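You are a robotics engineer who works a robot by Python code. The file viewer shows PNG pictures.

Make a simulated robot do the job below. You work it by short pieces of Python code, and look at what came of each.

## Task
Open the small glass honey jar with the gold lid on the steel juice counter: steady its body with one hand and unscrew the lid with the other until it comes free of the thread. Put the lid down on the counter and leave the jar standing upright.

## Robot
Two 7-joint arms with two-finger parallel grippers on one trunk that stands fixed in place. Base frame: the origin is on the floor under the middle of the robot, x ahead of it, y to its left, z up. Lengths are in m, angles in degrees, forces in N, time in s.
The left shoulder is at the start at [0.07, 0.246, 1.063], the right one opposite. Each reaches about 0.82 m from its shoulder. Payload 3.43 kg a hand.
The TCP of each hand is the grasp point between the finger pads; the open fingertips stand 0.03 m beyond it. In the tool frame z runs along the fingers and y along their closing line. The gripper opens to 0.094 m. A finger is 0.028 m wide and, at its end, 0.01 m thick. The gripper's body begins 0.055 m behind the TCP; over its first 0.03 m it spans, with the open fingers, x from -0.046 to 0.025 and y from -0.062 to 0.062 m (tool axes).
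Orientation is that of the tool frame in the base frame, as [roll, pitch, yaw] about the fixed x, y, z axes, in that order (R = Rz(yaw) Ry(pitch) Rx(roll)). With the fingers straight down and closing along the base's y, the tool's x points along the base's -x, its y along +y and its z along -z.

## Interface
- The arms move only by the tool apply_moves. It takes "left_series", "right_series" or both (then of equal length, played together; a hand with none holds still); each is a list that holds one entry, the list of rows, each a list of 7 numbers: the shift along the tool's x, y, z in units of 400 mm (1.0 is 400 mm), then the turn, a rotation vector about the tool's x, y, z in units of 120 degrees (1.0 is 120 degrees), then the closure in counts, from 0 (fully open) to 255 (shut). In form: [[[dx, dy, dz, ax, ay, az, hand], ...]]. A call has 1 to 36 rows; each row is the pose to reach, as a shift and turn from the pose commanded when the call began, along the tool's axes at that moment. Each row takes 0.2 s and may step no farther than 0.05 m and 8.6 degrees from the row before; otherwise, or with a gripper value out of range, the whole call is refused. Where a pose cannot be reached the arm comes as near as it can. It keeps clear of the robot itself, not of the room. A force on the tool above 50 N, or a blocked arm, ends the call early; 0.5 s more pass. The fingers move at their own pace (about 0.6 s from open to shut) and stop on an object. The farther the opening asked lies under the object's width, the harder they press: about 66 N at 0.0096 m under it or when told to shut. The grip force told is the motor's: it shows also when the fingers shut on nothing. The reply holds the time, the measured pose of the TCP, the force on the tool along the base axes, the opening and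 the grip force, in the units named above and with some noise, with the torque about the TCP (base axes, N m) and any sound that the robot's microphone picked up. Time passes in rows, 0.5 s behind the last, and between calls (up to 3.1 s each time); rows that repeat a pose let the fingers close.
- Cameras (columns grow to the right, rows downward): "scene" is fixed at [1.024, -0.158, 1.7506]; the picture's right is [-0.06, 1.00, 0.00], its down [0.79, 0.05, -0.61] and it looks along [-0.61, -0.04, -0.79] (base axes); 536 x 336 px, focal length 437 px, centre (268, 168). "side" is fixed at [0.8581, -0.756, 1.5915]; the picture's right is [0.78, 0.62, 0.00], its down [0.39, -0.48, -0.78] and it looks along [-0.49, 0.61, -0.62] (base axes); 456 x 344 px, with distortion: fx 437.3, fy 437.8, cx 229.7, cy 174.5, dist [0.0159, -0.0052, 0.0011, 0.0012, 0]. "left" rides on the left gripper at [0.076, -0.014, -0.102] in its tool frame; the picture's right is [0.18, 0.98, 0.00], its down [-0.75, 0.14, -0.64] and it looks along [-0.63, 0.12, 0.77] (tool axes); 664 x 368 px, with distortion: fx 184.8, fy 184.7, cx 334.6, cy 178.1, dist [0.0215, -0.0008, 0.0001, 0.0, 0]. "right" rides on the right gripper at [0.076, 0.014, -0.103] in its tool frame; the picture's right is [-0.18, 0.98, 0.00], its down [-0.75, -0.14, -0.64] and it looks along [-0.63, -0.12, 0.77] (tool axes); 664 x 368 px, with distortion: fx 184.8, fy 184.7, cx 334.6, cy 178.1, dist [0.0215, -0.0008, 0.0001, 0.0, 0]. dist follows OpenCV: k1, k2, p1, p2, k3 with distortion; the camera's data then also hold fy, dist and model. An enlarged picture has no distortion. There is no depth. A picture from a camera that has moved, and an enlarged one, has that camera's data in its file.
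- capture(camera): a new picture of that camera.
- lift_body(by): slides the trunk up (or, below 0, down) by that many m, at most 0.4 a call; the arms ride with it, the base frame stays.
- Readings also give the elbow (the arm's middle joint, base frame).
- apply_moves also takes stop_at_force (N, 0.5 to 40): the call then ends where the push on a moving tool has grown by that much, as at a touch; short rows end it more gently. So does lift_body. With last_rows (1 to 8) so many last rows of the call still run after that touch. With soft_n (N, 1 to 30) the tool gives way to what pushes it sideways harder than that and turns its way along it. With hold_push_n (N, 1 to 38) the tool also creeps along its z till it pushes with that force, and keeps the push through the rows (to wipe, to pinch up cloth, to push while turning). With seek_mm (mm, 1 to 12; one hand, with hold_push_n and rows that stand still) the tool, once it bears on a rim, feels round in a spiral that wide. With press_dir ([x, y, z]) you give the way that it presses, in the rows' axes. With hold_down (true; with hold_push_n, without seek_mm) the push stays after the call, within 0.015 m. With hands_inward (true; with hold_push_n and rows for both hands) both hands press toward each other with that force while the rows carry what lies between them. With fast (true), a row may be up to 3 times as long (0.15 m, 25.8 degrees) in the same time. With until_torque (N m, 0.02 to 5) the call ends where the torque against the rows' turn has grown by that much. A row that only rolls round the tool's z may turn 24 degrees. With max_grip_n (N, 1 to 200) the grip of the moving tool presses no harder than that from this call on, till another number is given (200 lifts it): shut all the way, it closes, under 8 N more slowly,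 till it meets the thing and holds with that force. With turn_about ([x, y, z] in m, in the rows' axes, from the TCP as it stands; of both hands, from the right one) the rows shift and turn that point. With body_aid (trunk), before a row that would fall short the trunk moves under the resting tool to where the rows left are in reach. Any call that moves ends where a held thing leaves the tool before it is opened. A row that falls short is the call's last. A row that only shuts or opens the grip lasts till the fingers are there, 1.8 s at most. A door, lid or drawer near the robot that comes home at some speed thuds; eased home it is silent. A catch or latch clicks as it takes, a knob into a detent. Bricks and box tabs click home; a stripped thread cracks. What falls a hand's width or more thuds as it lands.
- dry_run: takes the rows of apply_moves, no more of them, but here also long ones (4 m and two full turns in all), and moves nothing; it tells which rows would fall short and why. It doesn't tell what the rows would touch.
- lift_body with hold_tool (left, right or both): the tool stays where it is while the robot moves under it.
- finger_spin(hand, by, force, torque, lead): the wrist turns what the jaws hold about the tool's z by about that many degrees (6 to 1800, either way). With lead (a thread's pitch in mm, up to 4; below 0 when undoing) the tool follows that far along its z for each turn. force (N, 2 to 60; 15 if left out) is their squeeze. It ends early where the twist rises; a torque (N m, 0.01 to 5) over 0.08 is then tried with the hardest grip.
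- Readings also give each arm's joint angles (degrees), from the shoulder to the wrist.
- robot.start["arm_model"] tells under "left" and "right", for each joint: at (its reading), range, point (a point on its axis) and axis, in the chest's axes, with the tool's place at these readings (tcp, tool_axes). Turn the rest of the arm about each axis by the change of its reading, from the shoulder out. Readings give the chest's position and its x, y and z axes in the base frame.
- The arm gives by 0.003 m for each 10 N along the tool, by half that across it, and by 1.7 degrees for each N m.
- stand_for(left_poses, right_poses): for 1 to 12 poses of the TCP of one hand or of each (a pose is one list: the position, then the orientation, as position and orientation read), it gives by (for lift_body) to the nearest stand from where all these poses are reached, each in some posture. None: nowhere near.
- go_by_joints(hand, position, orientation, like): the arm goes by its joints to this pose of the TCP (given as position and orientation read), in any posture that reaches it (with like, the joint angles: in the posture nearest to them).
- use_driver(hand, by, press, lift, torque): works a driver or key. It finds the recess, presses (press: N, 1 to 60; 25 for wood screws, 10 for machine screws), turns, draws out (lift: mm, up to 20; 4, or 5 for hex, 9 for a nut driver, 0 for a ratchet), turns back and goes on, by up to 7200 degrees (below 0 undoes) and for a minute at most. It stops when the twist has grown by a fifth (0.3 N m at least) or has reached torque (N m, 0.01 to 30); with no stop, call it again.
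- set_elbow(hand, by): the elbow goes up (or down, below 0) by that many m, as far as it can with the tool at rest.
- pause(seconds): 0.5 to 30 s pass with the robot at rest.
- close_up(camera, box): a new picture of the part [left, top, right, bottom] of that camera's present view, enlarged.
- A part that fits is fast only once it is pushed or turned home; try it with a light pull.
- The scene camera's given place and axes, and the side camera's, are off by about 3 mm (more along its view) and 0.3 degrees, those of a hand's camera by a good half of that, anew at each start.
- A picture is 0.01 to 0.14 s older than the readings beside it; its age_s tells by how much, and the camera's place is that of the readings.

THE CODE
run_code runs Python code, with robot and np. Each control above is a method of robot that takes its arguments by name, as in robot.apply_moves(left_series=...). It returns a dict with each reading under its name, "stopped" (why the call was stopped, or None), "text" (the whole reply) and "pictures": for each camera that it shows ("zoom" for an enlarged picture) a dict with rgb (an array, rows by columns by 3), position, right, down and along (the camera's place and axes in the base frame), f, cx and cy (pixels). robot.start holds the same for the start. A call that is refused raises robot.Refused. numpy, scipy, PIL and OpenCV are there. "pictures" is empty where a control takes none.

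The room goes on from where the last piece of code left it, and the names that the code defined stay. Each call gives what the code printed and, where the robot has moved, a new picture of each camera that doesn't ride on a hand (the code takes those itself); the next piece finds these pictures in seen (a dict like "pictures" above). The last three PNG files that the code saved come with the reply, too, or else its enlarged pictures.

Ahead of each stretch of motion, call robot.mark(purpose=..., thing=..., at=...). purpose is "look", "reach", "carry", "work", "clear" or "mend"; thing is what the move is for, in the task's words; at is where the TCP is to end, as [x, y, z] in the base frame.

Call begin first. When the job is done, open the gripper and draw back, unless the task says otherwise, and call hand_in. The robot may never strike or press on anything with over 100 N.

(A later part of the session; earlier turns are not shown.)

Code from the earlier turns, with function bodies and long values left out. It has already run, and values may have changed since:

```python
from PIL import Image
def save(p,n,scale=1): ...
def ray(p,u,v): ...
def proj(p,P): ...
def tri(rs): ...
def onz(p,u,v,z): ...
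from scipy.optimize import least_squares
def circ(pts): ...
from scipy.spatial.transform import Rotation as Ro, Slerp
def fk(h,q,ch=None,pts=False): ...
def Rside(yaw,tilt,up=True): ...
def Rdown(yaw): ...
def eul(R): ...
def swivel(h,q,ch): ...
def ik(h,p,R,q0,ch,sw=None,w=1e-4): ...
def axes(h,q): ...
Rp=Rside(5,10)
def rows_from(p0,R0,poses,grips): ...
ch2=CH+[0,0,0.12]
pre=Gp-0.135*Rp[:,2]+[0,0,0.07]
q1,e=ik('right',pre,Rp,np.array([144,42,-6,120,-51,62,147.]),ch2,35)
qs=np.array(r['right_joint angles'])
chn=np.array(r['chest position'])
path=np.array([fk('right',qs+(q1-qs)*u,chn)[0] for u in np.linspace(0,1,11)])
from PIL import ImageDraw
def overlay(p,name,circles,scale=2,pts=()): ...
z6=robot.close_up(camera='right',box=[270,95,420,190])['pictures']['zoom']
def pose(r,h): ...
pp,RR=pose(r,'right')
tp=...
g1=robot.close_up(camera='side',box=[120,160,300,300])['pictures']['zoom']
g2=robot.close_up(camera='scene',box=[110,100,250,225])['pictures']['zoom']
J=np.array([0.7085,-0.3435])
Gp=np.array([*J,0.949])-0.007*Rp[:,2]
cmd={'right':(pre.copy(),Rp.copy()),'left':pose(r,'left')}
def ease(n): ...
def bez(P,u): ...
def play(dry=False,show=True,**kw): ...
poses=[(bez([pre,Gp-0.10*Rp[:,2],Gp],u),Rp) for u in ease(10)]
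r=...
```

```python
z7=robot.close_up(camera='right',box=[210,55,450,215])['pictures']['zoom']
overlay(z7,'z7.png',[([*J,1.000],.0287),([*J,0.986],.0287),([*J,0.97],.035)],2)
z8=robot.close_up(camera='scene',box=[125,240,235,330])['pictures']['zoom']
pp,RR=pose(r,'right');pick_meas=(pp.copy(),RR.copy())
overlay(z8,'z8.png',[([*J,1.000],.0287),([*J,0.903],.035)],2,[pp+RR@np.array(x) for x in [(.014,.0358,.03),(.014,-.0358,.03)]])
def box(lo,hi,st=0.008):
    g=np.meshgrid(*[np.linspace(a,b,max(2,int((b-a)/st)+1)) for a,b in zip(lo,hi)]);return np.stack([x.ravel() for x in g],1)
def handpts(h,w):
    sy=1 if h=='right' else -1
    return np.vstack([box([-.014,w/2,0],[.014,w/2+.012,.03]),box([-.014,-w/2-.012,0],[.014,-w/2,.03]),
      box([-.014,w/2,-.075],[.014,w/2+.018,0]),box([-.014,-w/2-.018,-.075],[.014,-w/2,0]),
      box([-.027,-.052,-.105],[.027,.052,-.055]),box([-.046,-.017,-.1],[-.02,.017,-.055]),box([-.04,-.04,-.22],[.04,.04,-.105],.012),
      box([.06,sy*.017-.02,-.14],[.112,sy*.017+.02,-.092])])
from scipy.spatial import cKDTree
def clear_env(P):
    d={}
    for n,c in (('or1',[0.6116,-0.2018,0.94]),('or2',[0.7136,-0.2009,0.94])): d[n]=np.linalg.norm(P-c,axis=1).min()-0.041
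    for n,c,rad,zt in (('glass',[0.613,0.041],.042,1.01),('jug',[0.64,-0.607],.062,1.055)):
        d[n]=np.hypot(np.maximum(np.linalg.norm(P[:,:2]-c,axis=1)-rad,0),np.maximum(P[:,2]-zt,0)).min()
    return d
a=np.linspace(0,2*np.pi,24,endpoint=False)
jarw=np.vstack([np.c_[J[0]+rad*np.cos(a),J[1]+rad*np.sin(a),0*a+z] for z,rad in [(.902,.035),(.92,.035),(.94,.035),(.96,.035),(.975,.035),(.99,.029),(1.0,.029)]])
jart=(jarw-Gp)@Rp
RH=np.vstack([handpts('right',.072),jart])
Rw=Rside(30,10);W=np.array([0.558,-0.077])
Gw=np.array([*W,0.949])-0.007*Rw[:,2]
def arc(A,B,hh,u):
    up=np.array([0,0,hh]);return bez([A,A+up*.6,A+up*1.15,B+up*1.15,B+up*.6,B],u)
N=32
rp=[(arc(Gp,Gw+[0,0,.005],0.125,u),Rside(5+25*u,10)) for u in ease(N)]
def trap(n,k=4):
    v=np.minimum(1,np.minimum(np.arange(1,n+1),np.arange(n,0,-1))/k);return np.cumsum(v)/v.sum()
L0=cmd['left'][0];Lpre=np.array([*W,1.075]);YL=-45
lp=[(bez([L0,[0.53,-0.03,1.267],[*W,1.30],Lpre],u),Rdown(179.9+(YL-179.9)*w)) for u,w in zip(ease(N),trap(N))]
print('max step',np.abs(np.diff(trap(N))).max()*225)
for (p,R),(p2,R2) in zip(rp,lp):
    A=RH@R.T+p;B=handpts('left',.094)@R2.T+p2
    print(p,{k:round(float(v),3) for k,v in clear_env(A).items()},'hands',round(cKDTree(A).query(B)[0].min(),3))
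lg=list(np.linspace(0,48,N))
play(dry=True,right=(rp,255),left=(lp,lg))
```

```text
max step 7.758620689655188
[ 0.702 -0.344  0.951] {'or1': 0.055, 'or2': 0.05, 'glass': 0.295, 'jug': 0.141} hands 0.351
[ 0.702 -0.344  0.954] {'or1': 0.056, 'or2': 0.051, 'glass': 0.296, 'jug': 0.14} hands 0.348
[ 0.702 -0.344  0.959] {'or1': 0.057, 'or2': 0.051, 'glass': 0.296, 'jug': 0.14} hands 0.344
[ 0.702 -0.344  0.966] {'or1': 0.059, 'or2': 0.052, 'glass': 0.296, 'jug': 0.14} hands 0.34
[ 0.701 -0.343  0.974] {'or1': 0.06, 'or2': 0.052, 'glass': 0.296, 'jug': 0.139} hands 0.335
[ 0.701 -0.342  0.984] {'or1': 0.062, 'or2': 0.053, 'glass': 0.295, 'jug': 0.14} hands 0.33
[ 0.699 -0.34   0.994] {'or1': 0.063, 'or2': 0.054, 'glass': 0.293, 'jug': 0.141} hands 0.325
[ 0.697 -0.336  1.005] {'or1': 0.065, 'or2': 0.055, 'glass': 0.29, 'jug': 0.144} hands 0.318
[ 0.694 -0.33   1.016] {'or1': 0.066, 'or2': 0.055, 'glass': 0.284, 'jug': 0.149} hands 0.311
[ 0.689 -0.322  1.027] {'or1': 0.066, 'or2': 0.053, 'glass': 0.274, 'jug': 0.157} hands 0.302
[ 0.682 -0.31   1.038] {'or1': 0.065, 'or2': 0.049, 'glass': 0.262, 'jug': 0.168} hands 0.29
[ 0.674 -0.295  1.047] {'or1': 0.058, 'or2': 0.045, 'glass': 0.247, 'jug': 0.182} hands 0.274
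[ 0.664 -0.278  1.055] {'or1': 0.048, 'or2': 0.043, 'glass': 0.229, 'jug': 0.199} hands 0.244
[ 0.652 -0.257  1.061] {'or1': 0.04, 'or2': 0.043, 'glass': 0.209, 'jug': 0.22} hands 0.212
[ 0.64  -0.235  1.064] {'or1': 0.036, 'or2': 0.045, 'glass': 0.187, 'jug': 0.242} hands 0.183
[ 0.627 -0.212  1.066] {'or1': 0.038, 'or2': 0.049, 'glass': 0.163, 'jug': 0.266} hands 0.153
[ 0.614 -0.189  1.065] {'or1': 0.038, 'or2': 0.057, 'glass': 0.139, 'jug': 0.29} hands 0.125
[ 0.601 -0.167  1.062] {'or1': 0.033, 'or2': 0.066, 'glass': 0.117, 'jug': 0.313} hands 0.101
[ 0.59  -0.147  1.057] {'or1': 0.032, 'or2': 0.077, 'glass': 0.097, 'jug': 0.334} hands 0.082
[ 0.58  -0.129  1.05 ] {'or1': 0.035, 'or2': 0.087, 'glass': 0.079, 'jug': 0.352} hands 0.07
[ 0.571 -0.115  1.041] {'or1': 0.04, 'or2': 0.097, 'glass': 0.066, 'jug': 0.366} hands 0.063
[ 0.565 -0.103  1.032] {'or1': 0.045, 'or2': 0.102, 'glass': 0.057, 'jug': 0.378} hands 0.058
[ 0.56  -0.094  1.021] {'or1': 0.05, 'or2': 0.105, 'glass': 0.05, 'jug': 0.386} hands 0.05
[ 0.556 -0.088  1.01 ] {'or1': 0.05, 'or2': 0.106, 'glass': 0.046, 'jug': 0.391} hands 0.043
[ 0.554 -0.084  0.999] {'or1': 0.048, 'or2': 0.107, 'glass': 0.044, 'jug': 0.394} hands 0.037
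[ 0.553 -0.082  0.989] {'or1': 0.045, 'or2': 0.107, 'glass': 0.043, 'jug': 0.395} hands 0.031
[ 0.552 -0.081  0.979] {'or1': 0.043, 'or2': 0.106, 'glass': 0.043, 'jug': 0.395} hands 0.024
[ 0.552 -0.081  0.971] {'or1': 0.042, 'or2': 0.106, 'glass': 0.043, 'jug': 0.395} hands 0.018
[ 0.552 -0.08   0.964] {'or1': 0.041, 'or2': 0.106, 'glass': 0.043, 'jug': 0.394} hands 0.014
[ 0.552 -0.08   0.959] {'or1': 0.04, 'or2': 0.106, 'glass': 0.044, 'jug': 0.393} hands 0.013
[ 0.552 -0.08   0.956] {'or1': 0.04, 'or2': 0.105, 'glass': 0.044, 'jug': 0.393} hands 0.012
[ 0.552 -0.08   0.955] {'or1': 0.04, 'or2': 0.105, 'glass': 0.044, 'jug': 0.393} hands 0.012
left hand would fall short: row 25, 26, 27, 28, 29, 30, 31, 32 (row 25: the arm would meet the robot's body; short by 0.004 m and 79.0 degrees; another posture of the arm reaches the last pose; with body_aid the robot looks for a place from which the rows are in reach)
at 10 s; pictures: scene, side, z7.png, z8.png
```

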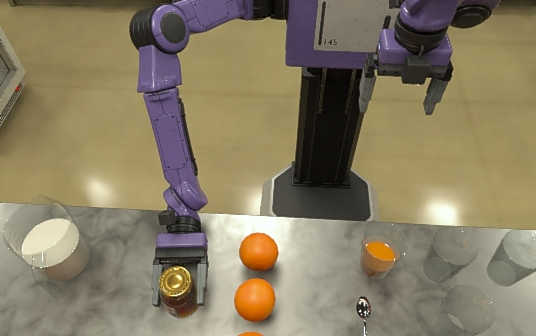

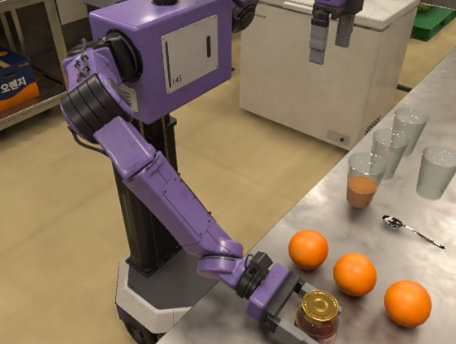

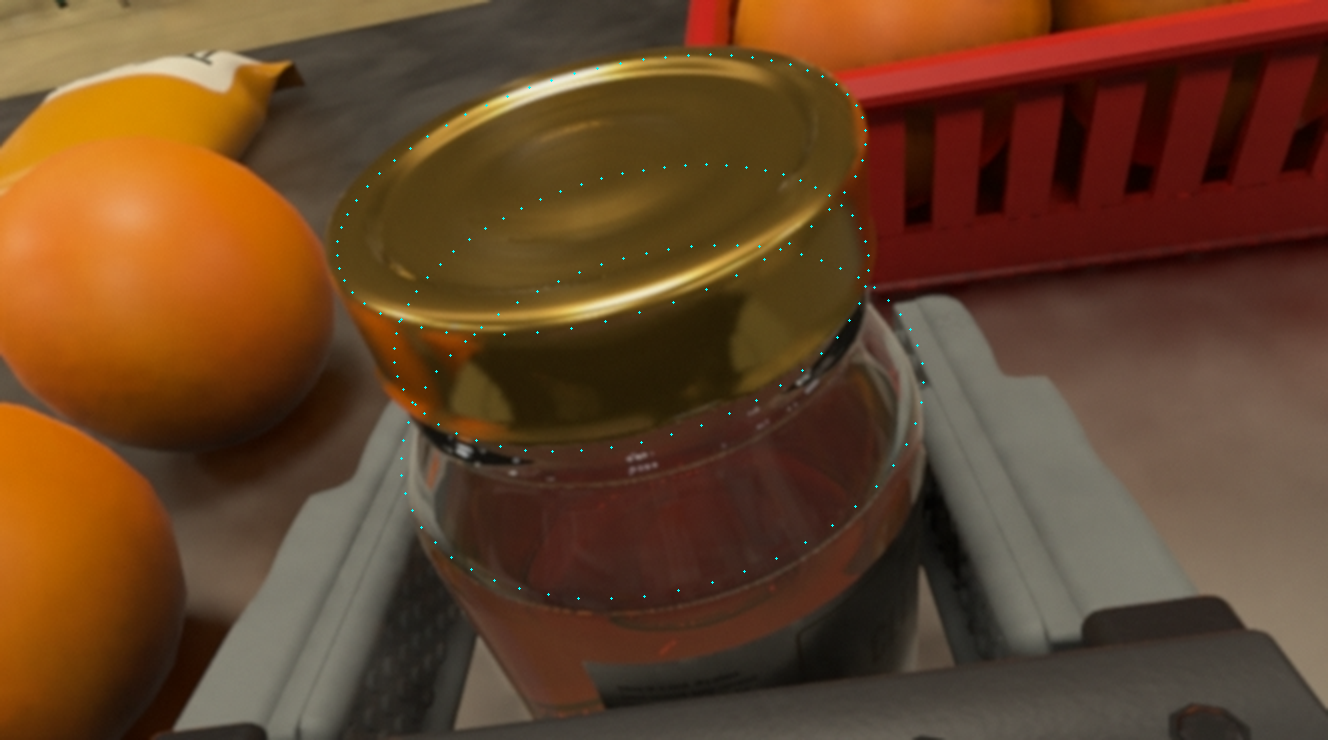

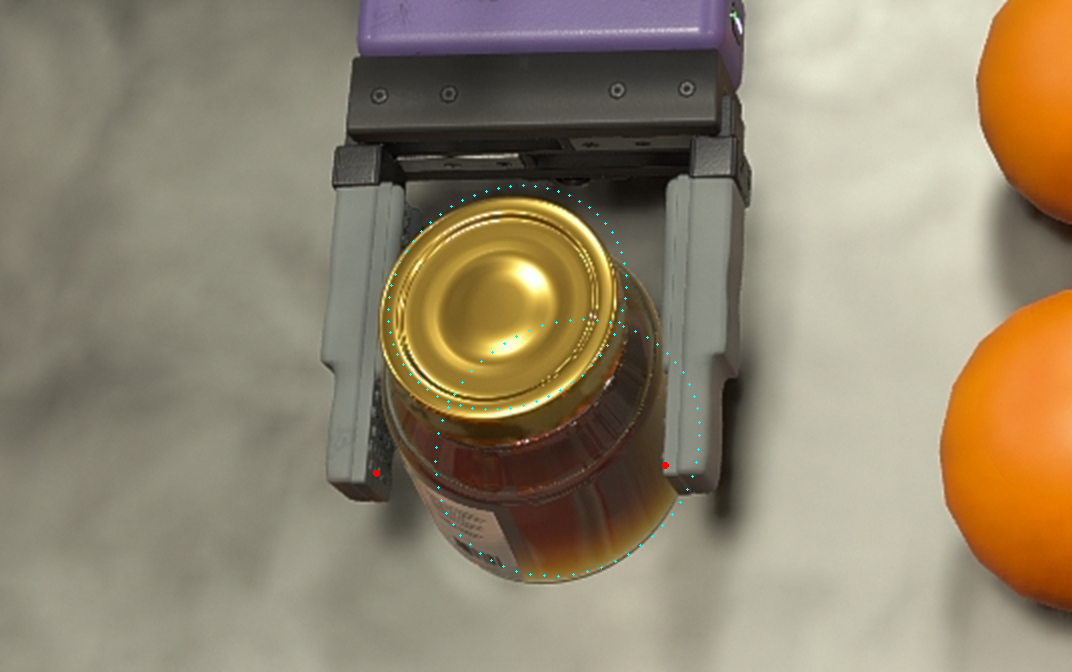

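```python
def rows_from(p0,R0,poses,grips):
    out=[];prev=np.zeros(3)
    for (p,R),g in zip(poses,grips):
        v=Ro.from_matrix(R0.T@R).as_rotvec();n=np.linalg.norm(v)
        if n>1e-6: v=min([v*(1+2*np.pi*k/n) for k in (-1,0,1)],key=lambda x:np.linalg.norm(x-prev))
        prev=v
        out.append([*map(float,R0.T@(np.array(p)-p0)/0.4),*map(float,np.degrees(v)/120),int(round(g))])
    return out
YL=-50
lp=[(bez([L0,[0.53,-0.03,1.267],[*W,1.27],Lpre],u),Rdown(179.9+(YL-179.9)*w)) for u,w in zip(ease(N),trap(N))]
print('hands',min(cKDTree(RH@R.T+p).query(handpts('left',.094*(1-g/255))@R2.T+p2)[0].min() for (p,R),(p2,R2),g in zip(rp,lp,lg)))
print([round(cKDTree(RH@R.T+p).query(handpts('left',.094*(1-g/255))@R2.T+p2)[0].min(),3) for (p,R),(p2,R2),g in list(zip(rp,lp,lg))[16:]])
play(dry=True,right=(rp,255),left=(lp,lg))
# whole job, coarse rows
lp2=lp[1::2]+[(np.array([*W,1.018]),Rdown(YL+k*40)) for k in range(9)]
rp2=rp[1::2]+[(Gw,Rw)]*9
play(dry=True,right=(rp2,255),left=(lp2,48))
```

```text
hands 0.020108044154129773
[np.float64(0.117), np.float64(0.095), np.float64(0.078), np.float64(0.066), np.float64(0.06), np.float64(0.055), np.float64(0.049), np.float64(0.043), np.float64(0.036), np.float64(0.03), np.float64(0.025), np.float64(0.022), np.float64(0.02), np.float64(0.02), np.float64(0.02), np.float64(0.02)]
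every row is in reach
every row is in reach
at 10 s; pictures: scene, side
```

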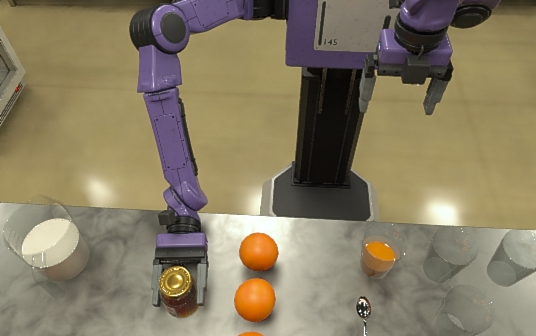

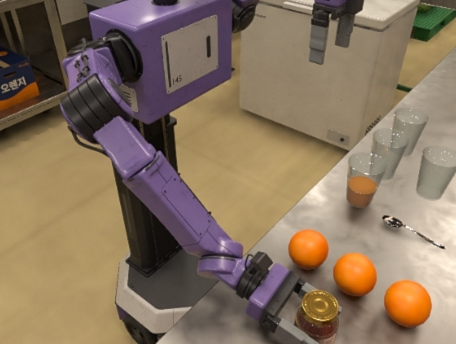

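```python
rp=[(arc(Gp,Gw+[0,0,.0007],0.127,u),Rside(5+25*u,10)) for u in ease(N)]
robot.mark(purpose='carry',thing='honey jar, to where both hands reach it',at=[float(x) for x in Gw])
r=play(right=(rp,255),left=(lp,lg))
pl=robot.capture(camera='left')['pictures']['left'];save(pl,'l.png',2)
g1=robot.close_up(camera='side',box=[215,70,395,250])['pictures']['zoom'];save(g1,'g1.png',2.5)
g2=robot.close_up(camera='scene',box=[240,140,410,280])['pictures']['zoom'];save(g2,'g2.png',2.5)
```

```text
None
t: 17.1
left_position: [0.5579, -0.0775, 1.0748]
left_orientation: [-179.8, -0.1, -49.9]
left_wrist_force: [0.4, 0.5, 0.2]
left_torque: [-0.01, 0.01, -0.02]
left_width: 0.0761
left_gripper_force: 0.0
left_joint angles: [103.2, -6.5, 83.5, 50.3, -38.2, -112.8, -136.6]
left_elbow: [0.3462, 0.1861, 1.246]
right_position: [0.5526, -0.0807, 0.9514]
right_orientation: [-179.0, -79.8, 29.0]
right_wrist_force: [0.2, 0.0, -4.9]
right_torque: [-0.01, 0.02, 0.0]
right_width: 0.0716
right_gripper_force: 65.4
right_joint angles: [115.9, 18.0, 22.3, 116.0, -49.5, 74.3, 135.9]
right_elbow: [0.3337, -0.3254, 1.2792]
left joints allow a turn about the tool's z of: [40.0, -250.0]
right joints allow a turn about the tool's z of: [150.0, -110.0]
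trunk travel left (down, up): [-0.763, 0.077]
chest position: [0.001, -0.0013, 1.1832]
chest axes: [[1.0, 0.0, -0.0007], [0.0, 1.0, 0.0001], [0.0007, -0.0001, 1.0]]
at 17 s; pictures: scene, side, l.png, g1.png, g2.png
```

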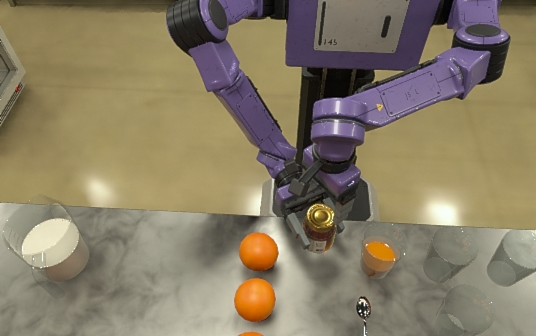

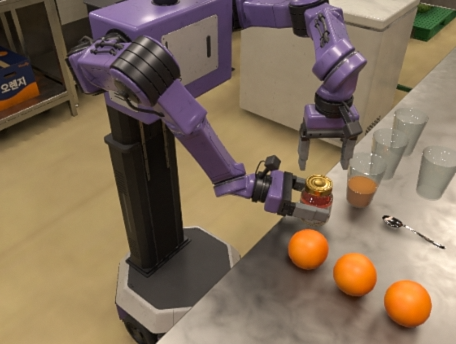

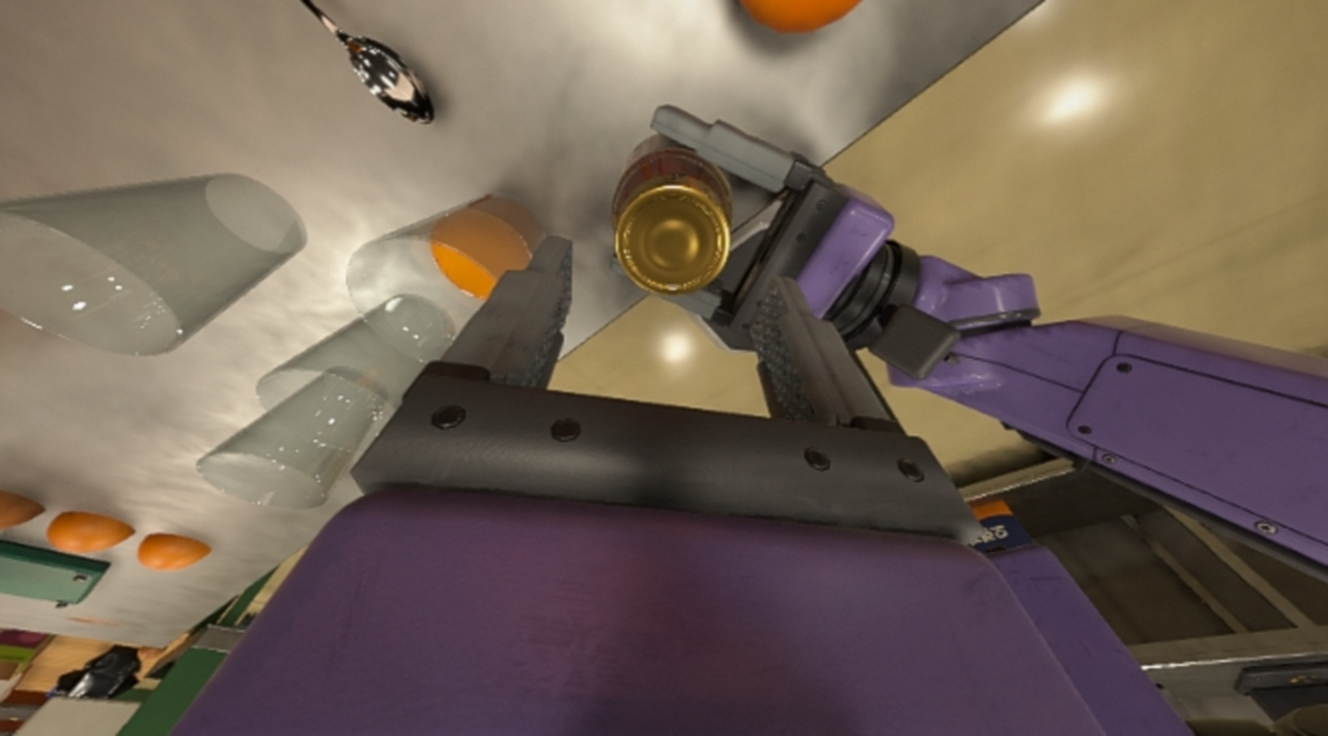

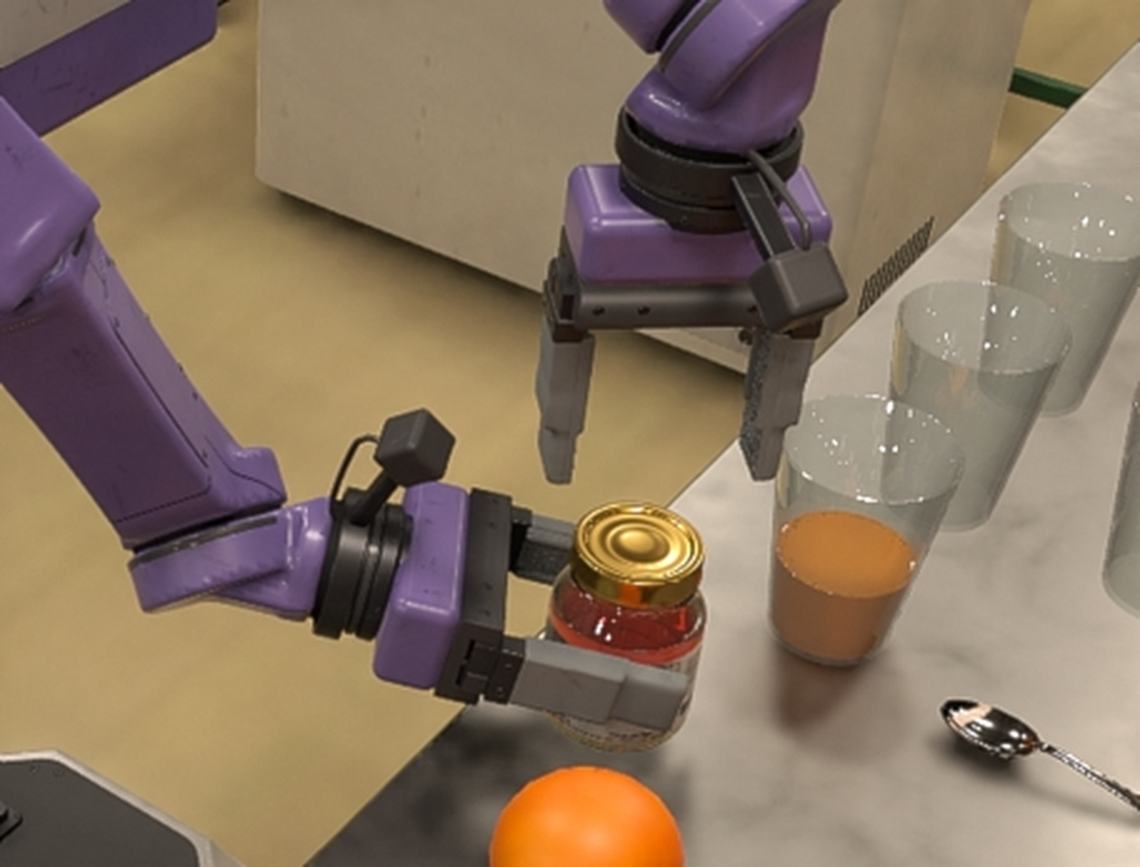

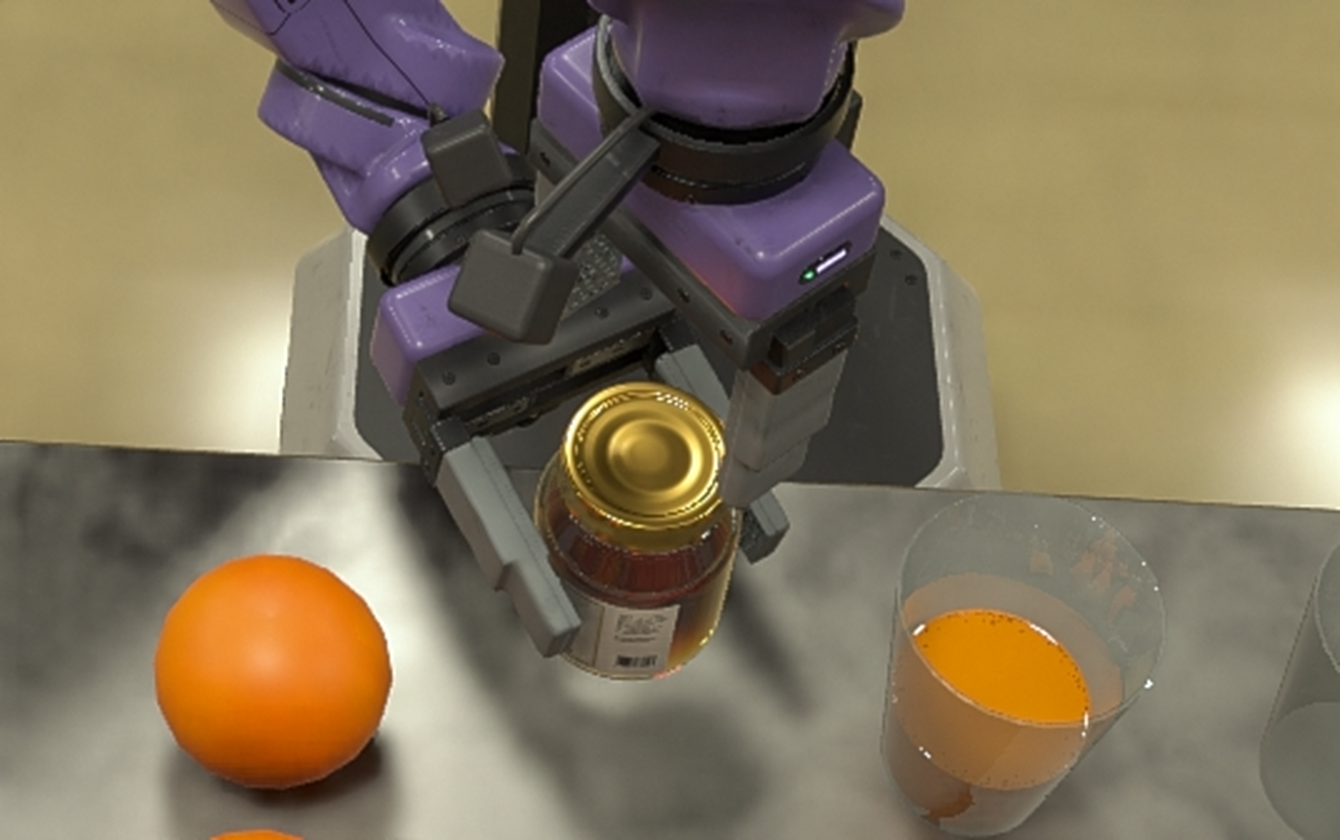

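```python
pp,RR=pose(r,'right');pL,RL=pose(r,'left')
lid_t=pick_meas[1].T@(np.array([*J,1.0005])-pick_meas[0]);print(lid_t)
C=pp+RR@lid_t;np.set_printoptions(precision=4);print(C)
z9=robot.close_up(camera='left',box=[255,60,425,185])['pictures']['zoom']
tips=[pL+RL@np.array([sx*.014,sy*.038,.03]) for sx in(1,-1) for sy in (1,-1)]
overlay(z9,'z9.png',[(C,.029)],2,tips+[C])
z10=robot.close_up(camera='right',box=[170,0,470,170])['pictures']['zoom']
overlay(z10,'z10.png',[(C,.029),(C-[0,0,.014],.029)],2,tips+[C])
z11=robot.close_up(camera='side',box=[280,145,365,225])['pictures']['zoom']
overlay(z11,'z11.png',[(C,.029),(C-[0,0,.014],.029)],2.5,tips+[C])
```

```text
[ 0.052 -0.001 -0.004]
[ 0.5565 -0.0773  1.0034]
at 17 s; pictures: z9.png, z10.png, z11.png
```

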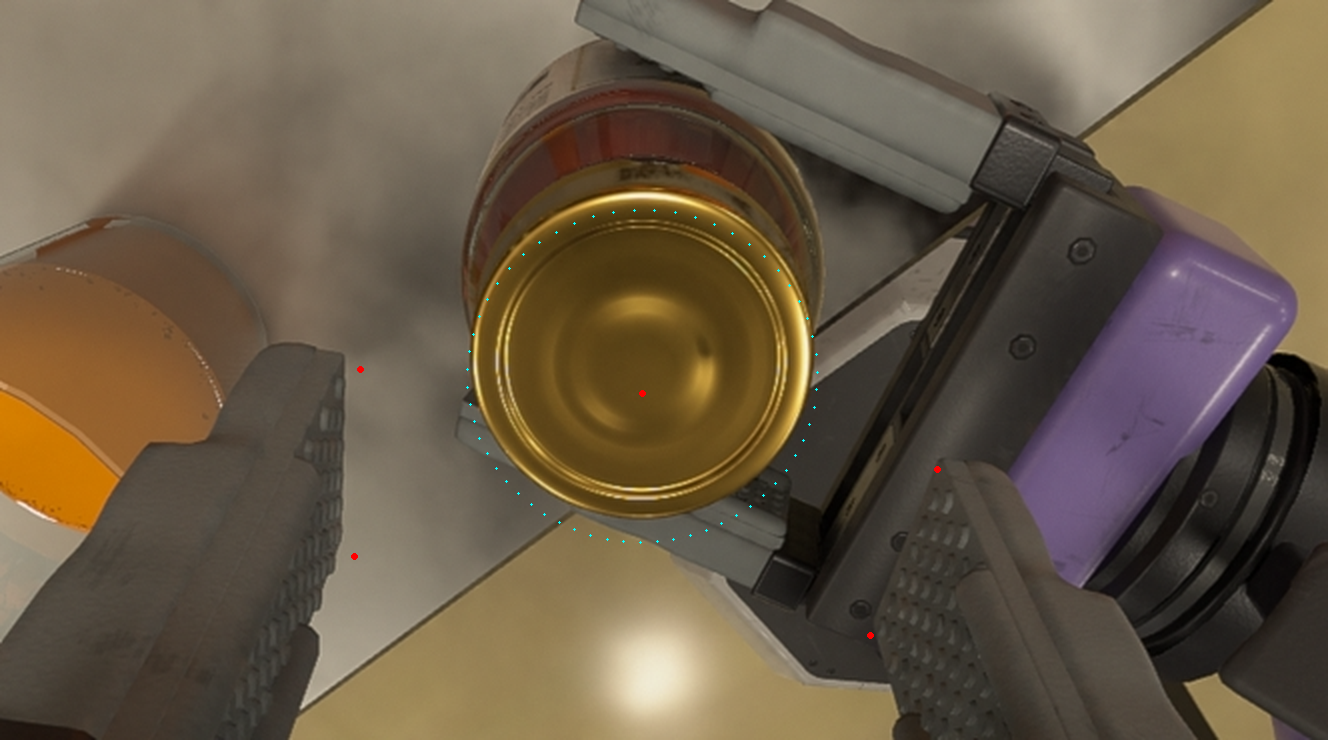

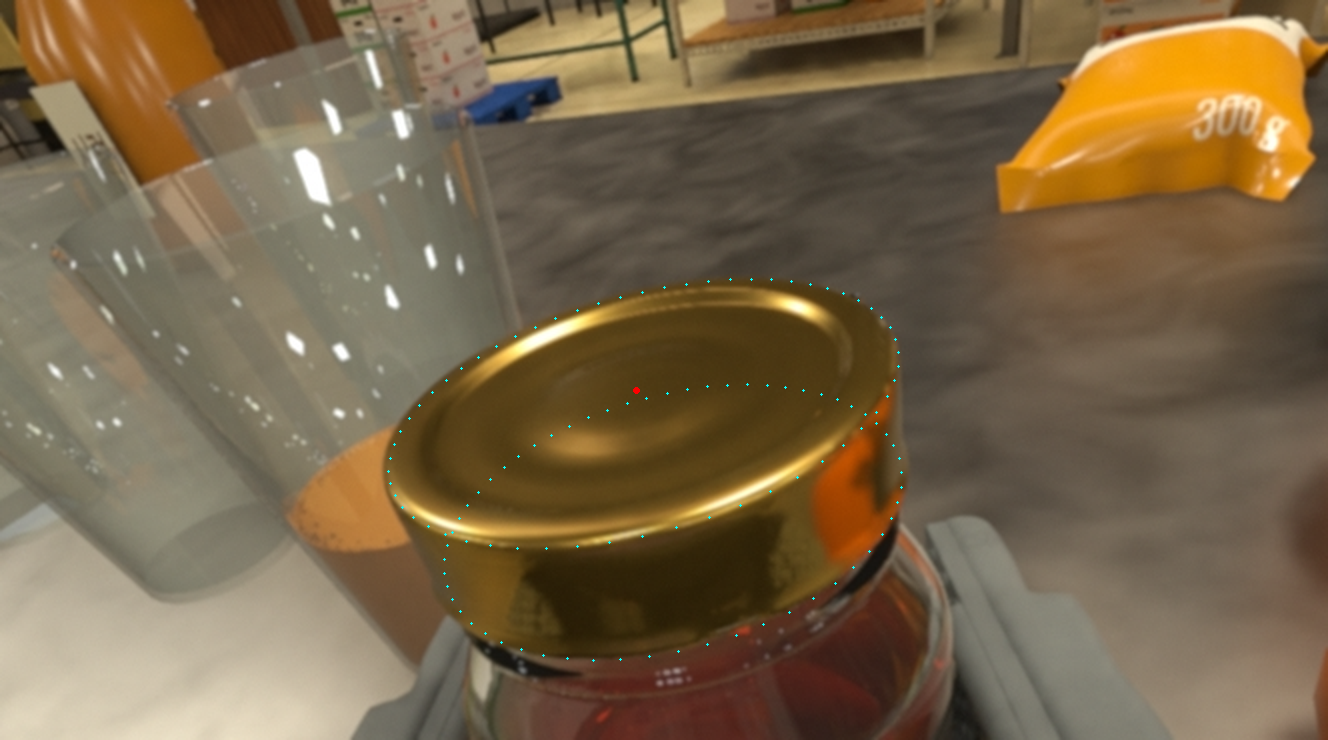

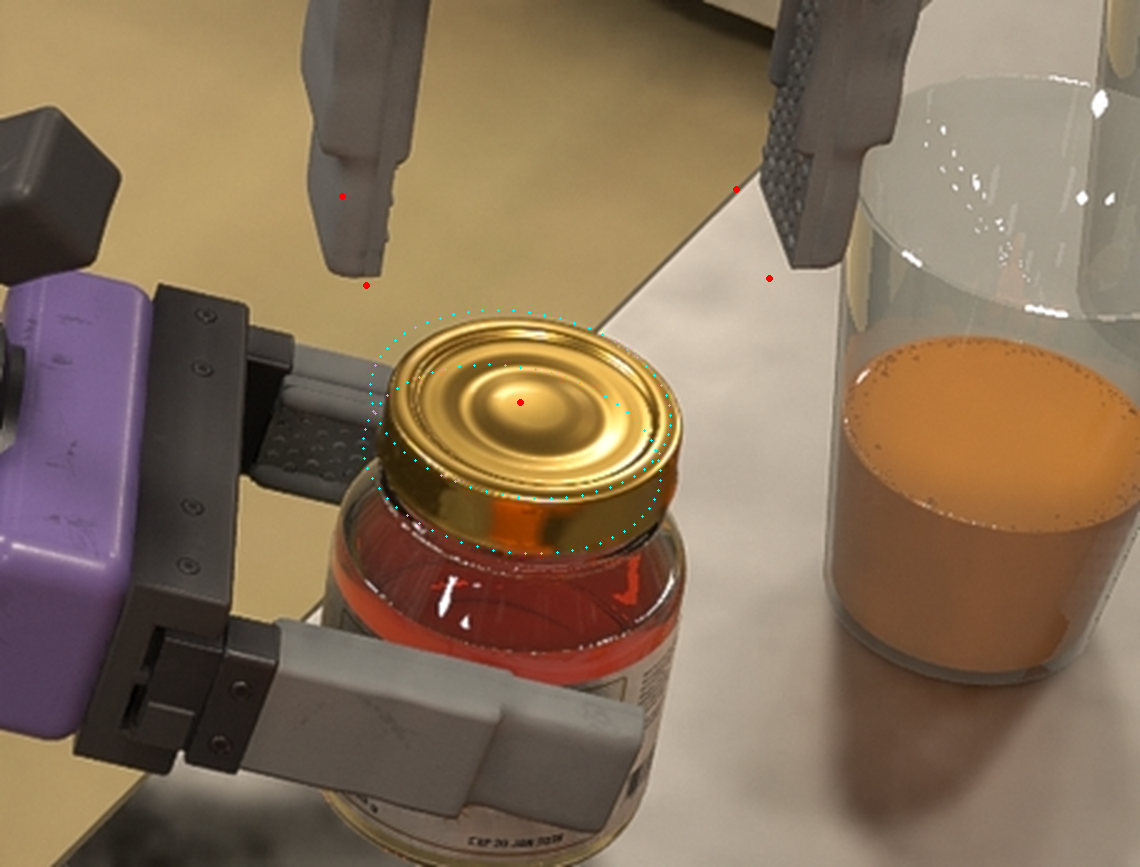

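```python
Lg=np.array([0.5572,-0.0777,1.0175])
Rg0=cmd['right'][0].copy();Gw2=Rg0+[0,0,-0.003]
L1=cmd['left'][0].copy()
us=ease(6)
robot.mark(purpose='reach',thing='gold lid',at=[float(x) for x in Lg])
r=play(right=([(Rg0+(Gw2-Rg0)*min(1,u*2),Rw) for u in us],255),left=([(L1+(Lg-L1)*u,Rdown(YL)) for u in us],[48,50,53,56,60,64]))
def look3(w=None):
    global z9,z10,z11,C,pL,RL
    pp,RR=pose(r,'right');pL,RL=pose(r,'left');C=pp+RR@lid_t;w=r['left_width']/2
    tips=[pL+RL@np.array([sx*.014,sy*w,.03]) for sx in(1,-1) for sy in (1,-1)]
    z9=robot.close_up(camera='left',box=[255,70,425,195])['pictures']['zoom']
    overlay(z9,'z9.png',[(C,.029)],2,tips+[C])
    z10=robot.close_up(camera='right',box=[170,20,470,190])['pictures']['zoom']
    overlay(z10,'z10.png',[(C,.029),(C-[0,0,.014],.029)],2,tips+[C])
    z11=robot.close_up(camera='side',box=[280,160,365,225])['pictures']['zoom']
    overlay(z11,'z11.png',[(C,.029),(C-[0,0,.014],.029)],2.5,tips+[C])
look3();print(C)
```

```text
None
t: 20.0
left_position: [0.5569, -0.0759, 1.0175]
left_orientation: [179.9, 0.0, -49.9]
left_wrist_force: [0.9, -0.7, 0.8]
left_torque: [0.01, -0.01, 0.0]
left_width: 0.07
left_gripper_force: 0.1
left_joint angles: [97.3, -4.9, 82.3, 53.7, -45.6, -106.1, -138.3]
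left_elbow: [0.3553, 0.1903, 1.2159]
right_position: [0.5531, -0.0798, 0.9493]
right_orientation: [-178.9, -79.6, 29.0]
right_wrist_force: [0.8, 0.0, -4.8]
right_torque: [-0.03, 0.03, 0.01]
right_width: 0.0716
right_gripper_force: 65.5
right_joint angles: [115.4, 17.8, 22.3, 115.6, -49.7, 74.5, 135.8]
right_elbow: [0.3354, -0.3235, 1.2779]
left joints allow a turn about the tool's z of: [40.0, -260.0]
right joints allow a turn about the tool's z of: [150.0, -110.0]
trunk travel left (down, up): [-0.763, 0.077]
chest position: [-0.0001, 0.0005, 1.1835]
chest axes: [[1.0, 0.0, -0.0007], [0.0, 1.0, 0.0002], [0.0007, -0.0002, 1.0]]
[ 0.5572 -0.0763  1.0013]
at 20 s; pictures: scene, side, z9.png, z10.png, z11.png
```

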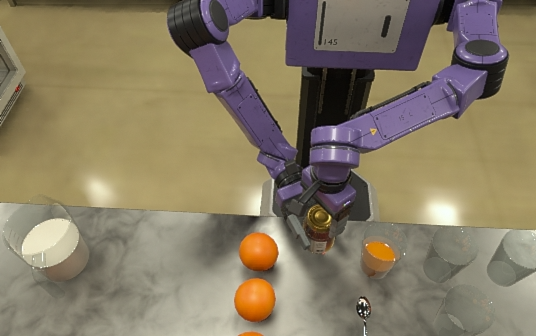

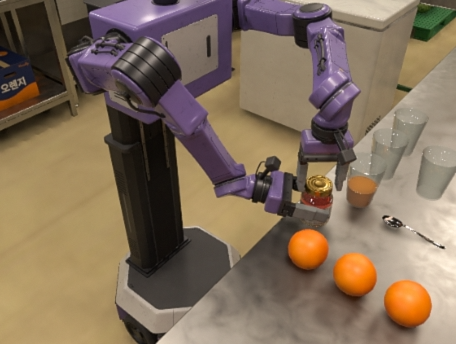

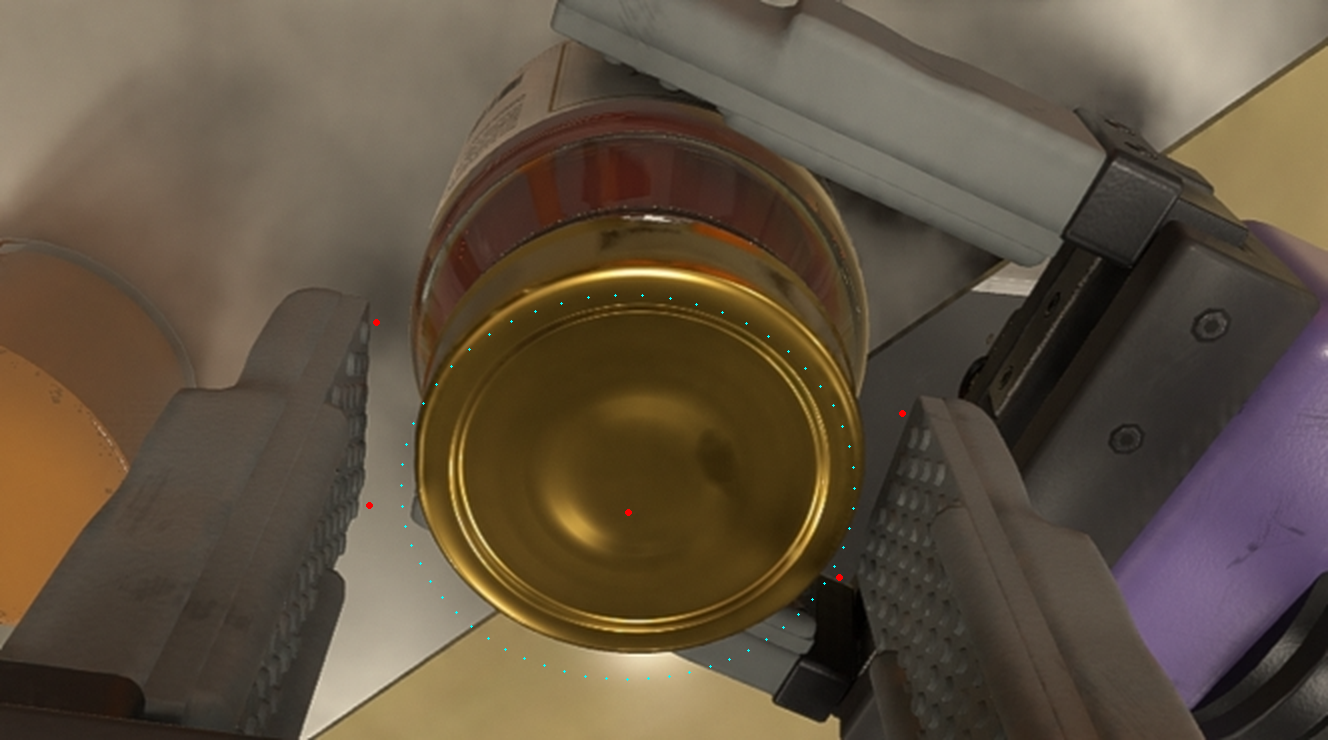

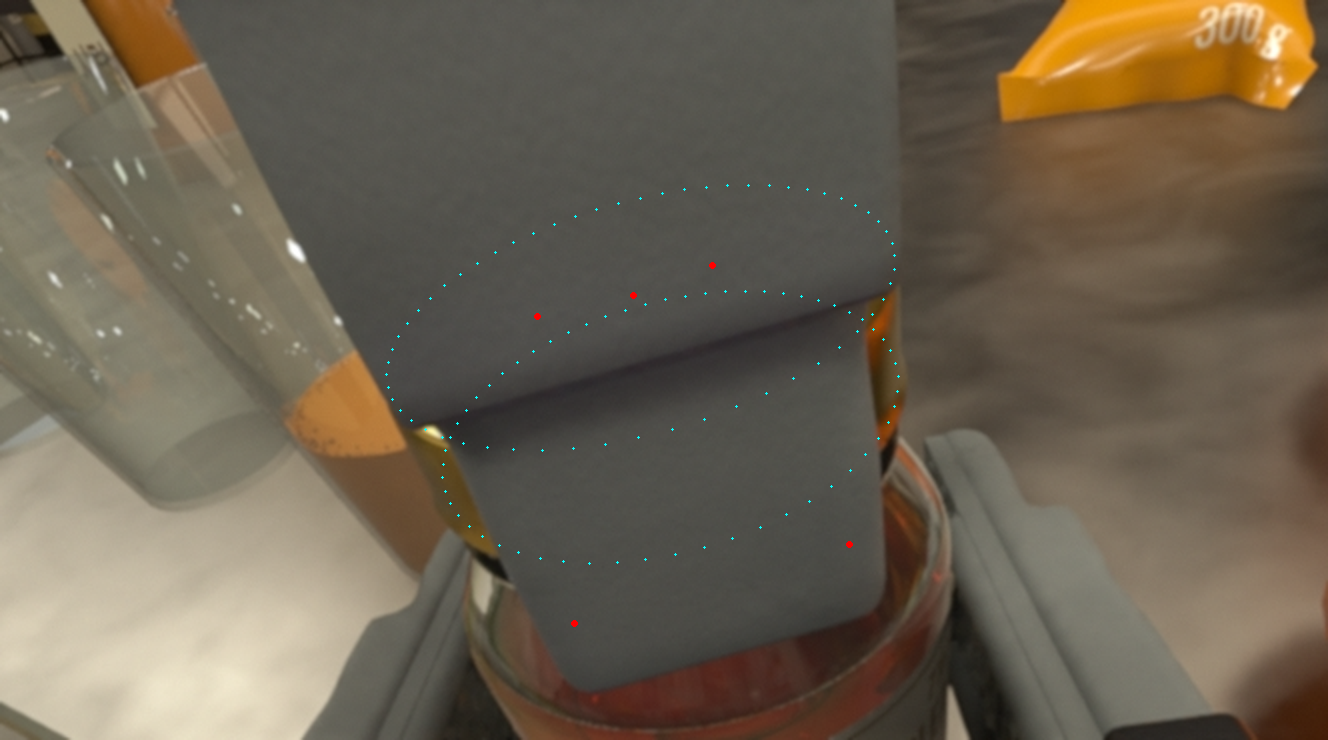

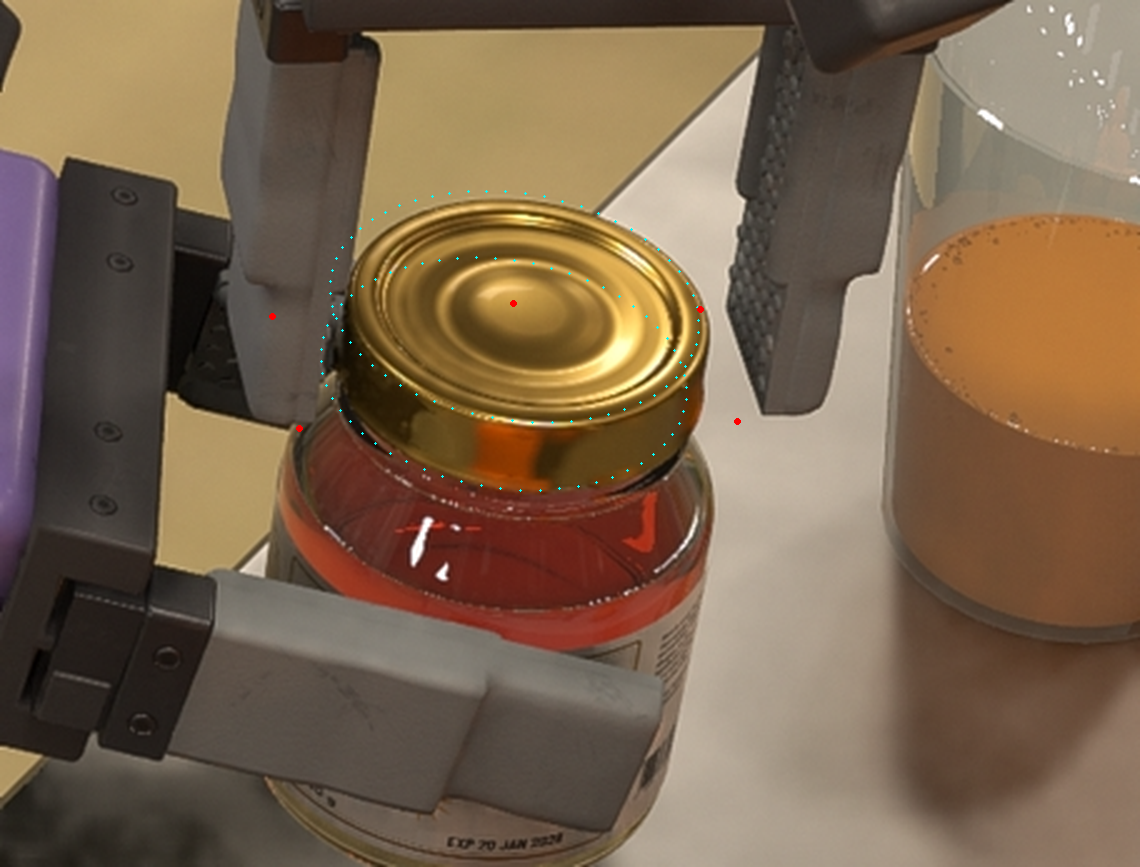

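```python
w=0.0358
def T(x): return pL+RL@np.array(x)
obs=[(z9,2,[([.014,-w,.03],(369,298)),([.014,w,.03],(917,397)),([-.014,-w,.03],(364,486)),([-.014,w,.03],(857,570))],
  [(416,470),(424,527),(460,583),(520,627),(580,647),(640,654),(710,645),(775,613),(830,560),(858,500),(863,460)]),
 (z10,2,[([.014,w+.0095,.03],(884,610)),([-.014,w+.0095,.03],(570,696))],
  [(386,376),(400,326),(450,276),(530,232),(620,202),(700,186),(770,184),(840,196),(885,226)]),
 (z11,2.5,[([.014,w,.03],(315,421)),([.014,-w,.03],(762,413)),([-.014,-w,.03],(726,305))],
  [(345,305),(362,255),(410,217),(470,199),(530,197),(590,210),(650,240),(695,285),(709,330)])]
def fit(tipz):
    def f(x):
        c=x[:3];e=[]
        for i,(p,k,tp_,rim) in enumerate(obs):
            q=dict(p);q['position']=p['position']+x[3+3*i:6+3*i]
            for P,(u,v) in tp_:
                P=list(P);P[2]=tipz;o,d=ray(q,u/k,v/k);e+=list(np.cross(T(P)-o,d)/.0005)
            for u,v in rim: e.append((np.linalg.norm(onz(q,u/k,v/k,c[2]-.0005)[:2]-c[:2])-x[12])/.0005)
            e+=list(x[3+3*i:6+3*i]/.003)
        return np.array(e)
    res=least_squares(f,[*C,*np.zeros(9),.029]);return res.x,res.cost
for tz in (.028,.03):
    x,c=fit(tz);print(tz,'lid top in left tool frame',RL.T@(x[:3]-pL),'rad',x[12],'cost',c,x[3:12])
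```

```text
0.028 lid top in left tool frame [0.0009 0.0005 0.0156] rad 0.028365072744446235 cost 9.149068658397617 [-0.0022  0.0027  0.0006  0.0019  0.0009 -0.0012 -0.0025 -0.0012  0.0002]
0.03 lid top in left tool frame [0.0009 0.0005 0.0176] rad 0.02839126618753444 cost 9.793903676380042 [-0.0022  0.0026 -0.0012  0.0018  0.0008 -0.0031 -0.0021 -0.002  -0.0011]
at 20 s; pictures: none, as the robot has not moved
```

```python
L1=cmd['left'][0].copy();Lg=L1+Rdown(YL)@np.array([.0009,.0004,.0005])
Rg0=cmd['right'][0].copy();Gw3=Rg0+[0,0,-0.0012]
robot.mark(purpose='reach',thing='gold lid',at=[float(x) for x in Lg])
r=play(right=([(Gw3,Rw)]*4,255),left=([(Lg,Rdown(YL))]*4,[78,95,120,255]))
z11=robot.close_up(camera='side',box=[280,160,365,225])['pictures']['zoom'];save(z11,'z11.png',2)
```

```text
None
t: 21.1
left_position: [0.5566, -0.0761, 1.018]
left_orientation: [179.8, 0.1, -49.9]
left_wrist_force: [-1.8, -0.8, 1.8]
left_mean force: [-1.85, -0.8, 0.62]
left_torque: [-0.03, 0.0, 0.0]
left_width: 0.058
left_gripper_force: 65.2
left_joint angles: [97.2, -5.1, 82.3, 53.6, -45.5, -106.1, -138.4]
left_elbow: [0.3553, 0.1903, 1.2159]
right_position: [0.5532, -0.0796, 0.9489]
right_orientation: [-179.5, -79.9, 29.5]
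right_wrist_force: [2.1, -1.0, 0.2]
right_mean force: [1.84, 0.76, -1.28]
right_torque: [-0.05, -0.03, 0.01]
right_width: 0.0716
right_gripper_force: 65.5
right_joint angles: [115.1, 17.7, 22.3, 115.4, -49.8, 74.6, 135.7]
right_elbow: [0.332, -0.3247, 1.2787]
left joints allow a turn about the tool's z of: [40.0, -260.0]
right joints allow a turn about the tool's z of: [150.0, -110.0]
trunk travel left (down, up): [-0.763, 0.077]
chest position: [-0.0006, 0.0006, 1.1835]
chest axes: [[1.0, 0.0, -0.0001], [0.0, 1.0, 0.0001], [0.0001, -0.0001, 1.0]]
at 21 s; pictures: scene, side, z11.png
```

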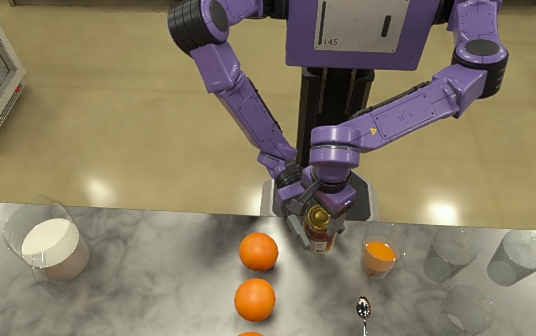

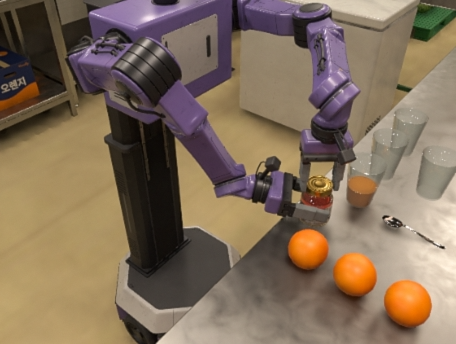

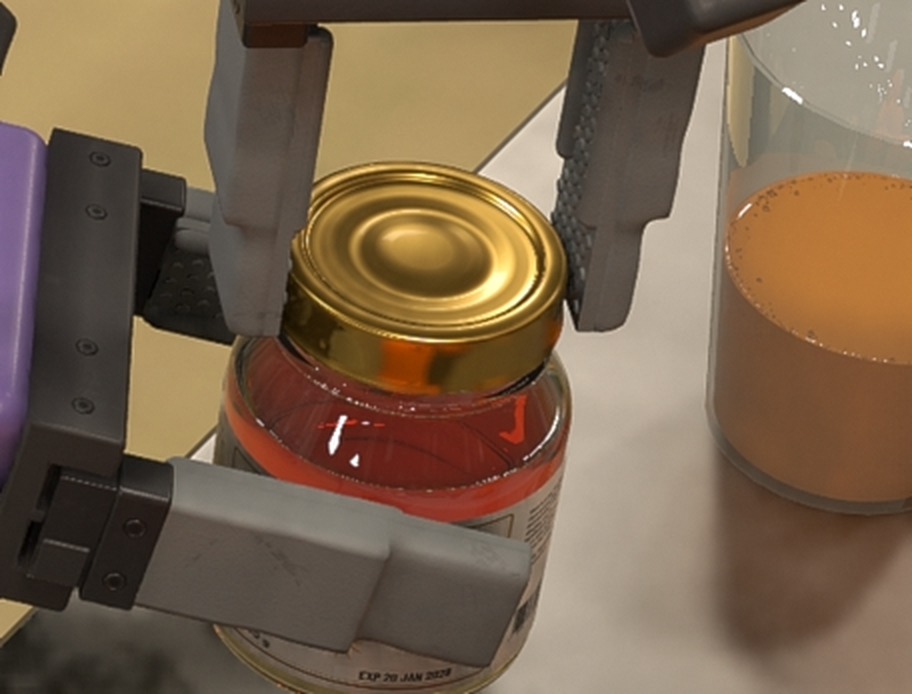

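```python
PITCH=0.003
def twist(a): return (Lg+[0,0,PITCH*a/360],Rdown(YL+a))
play(dry=True,left=([twist(a) for a in np.arange(10,321,10)],255))
robot.mark(purpose='work',thing='gold lid, unscrewing it',at=[float(x) for x in twist(300)[0]])
r=play(left=([twist(a) for a in [3,7,12,19,27,37,49,62,76,90]],255))
z11=robot.close_up(camera='side',box=[280,160,365,225])['pictures']['zoom'];save(z11,'z11.png',2)
z9=robot.close_up(camera='left',box=[255,70,425,195])['pictures']['zoom'];save(z9,'z9.png',2)
z10=robot.close_up(camera='right',box=[170,20,470,215])['pictures']['zoom'];save(z10,'z10.png',2)
```

```text
every row is in reach
None
t: 23.7
left_position: [0.5552, -0.0779, 1.0168]
left_orientation: [-179.9, 0.0, 40.2]
left_wrist_force: [-2.5, 0.3, 1.6]
left_torque: [0.02, 0.01, -0.06]
left_width: 0.058
left_gripper_force: 66.1
left_joint angles: [105.9, -7.7, 67.0, 53.1, -32.6, -96.7, -55.4]
left_elbow: [0.3496, 0.1792, 1.2515]
right_position: [0.5528, -0.0795, 0.9489]
right_orientation: [-179.3, -79.8, 29.5]
right_wrist_force: [2.5, 0.4, 0.2]
right_torque: [-0.01, 0.0, 0.09]
right_width: 0.0716
right_gripper_force: 65.9
right_joint angles: [115.3, 17.8, 22.3, 115.5, -49.8, 74.3, 135.9]
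right_elbow: [0.3353, -0.3252, 1.2785]
left joints allow a turn about the tool's z of: [130.0, -170.0]
trunk travel left (down, up): [-0.763, 0.077]
chest position: [0.0005, 0.0006, 1.1829]
chest axes: [[1.0, -0.0001, 0.0001], [0.0001, 1.0, 0.0], [-0.0001, 0.0, 1.0]]
at 24 s; pictures: scene, side, z11.png, z9.png, z10.png
```

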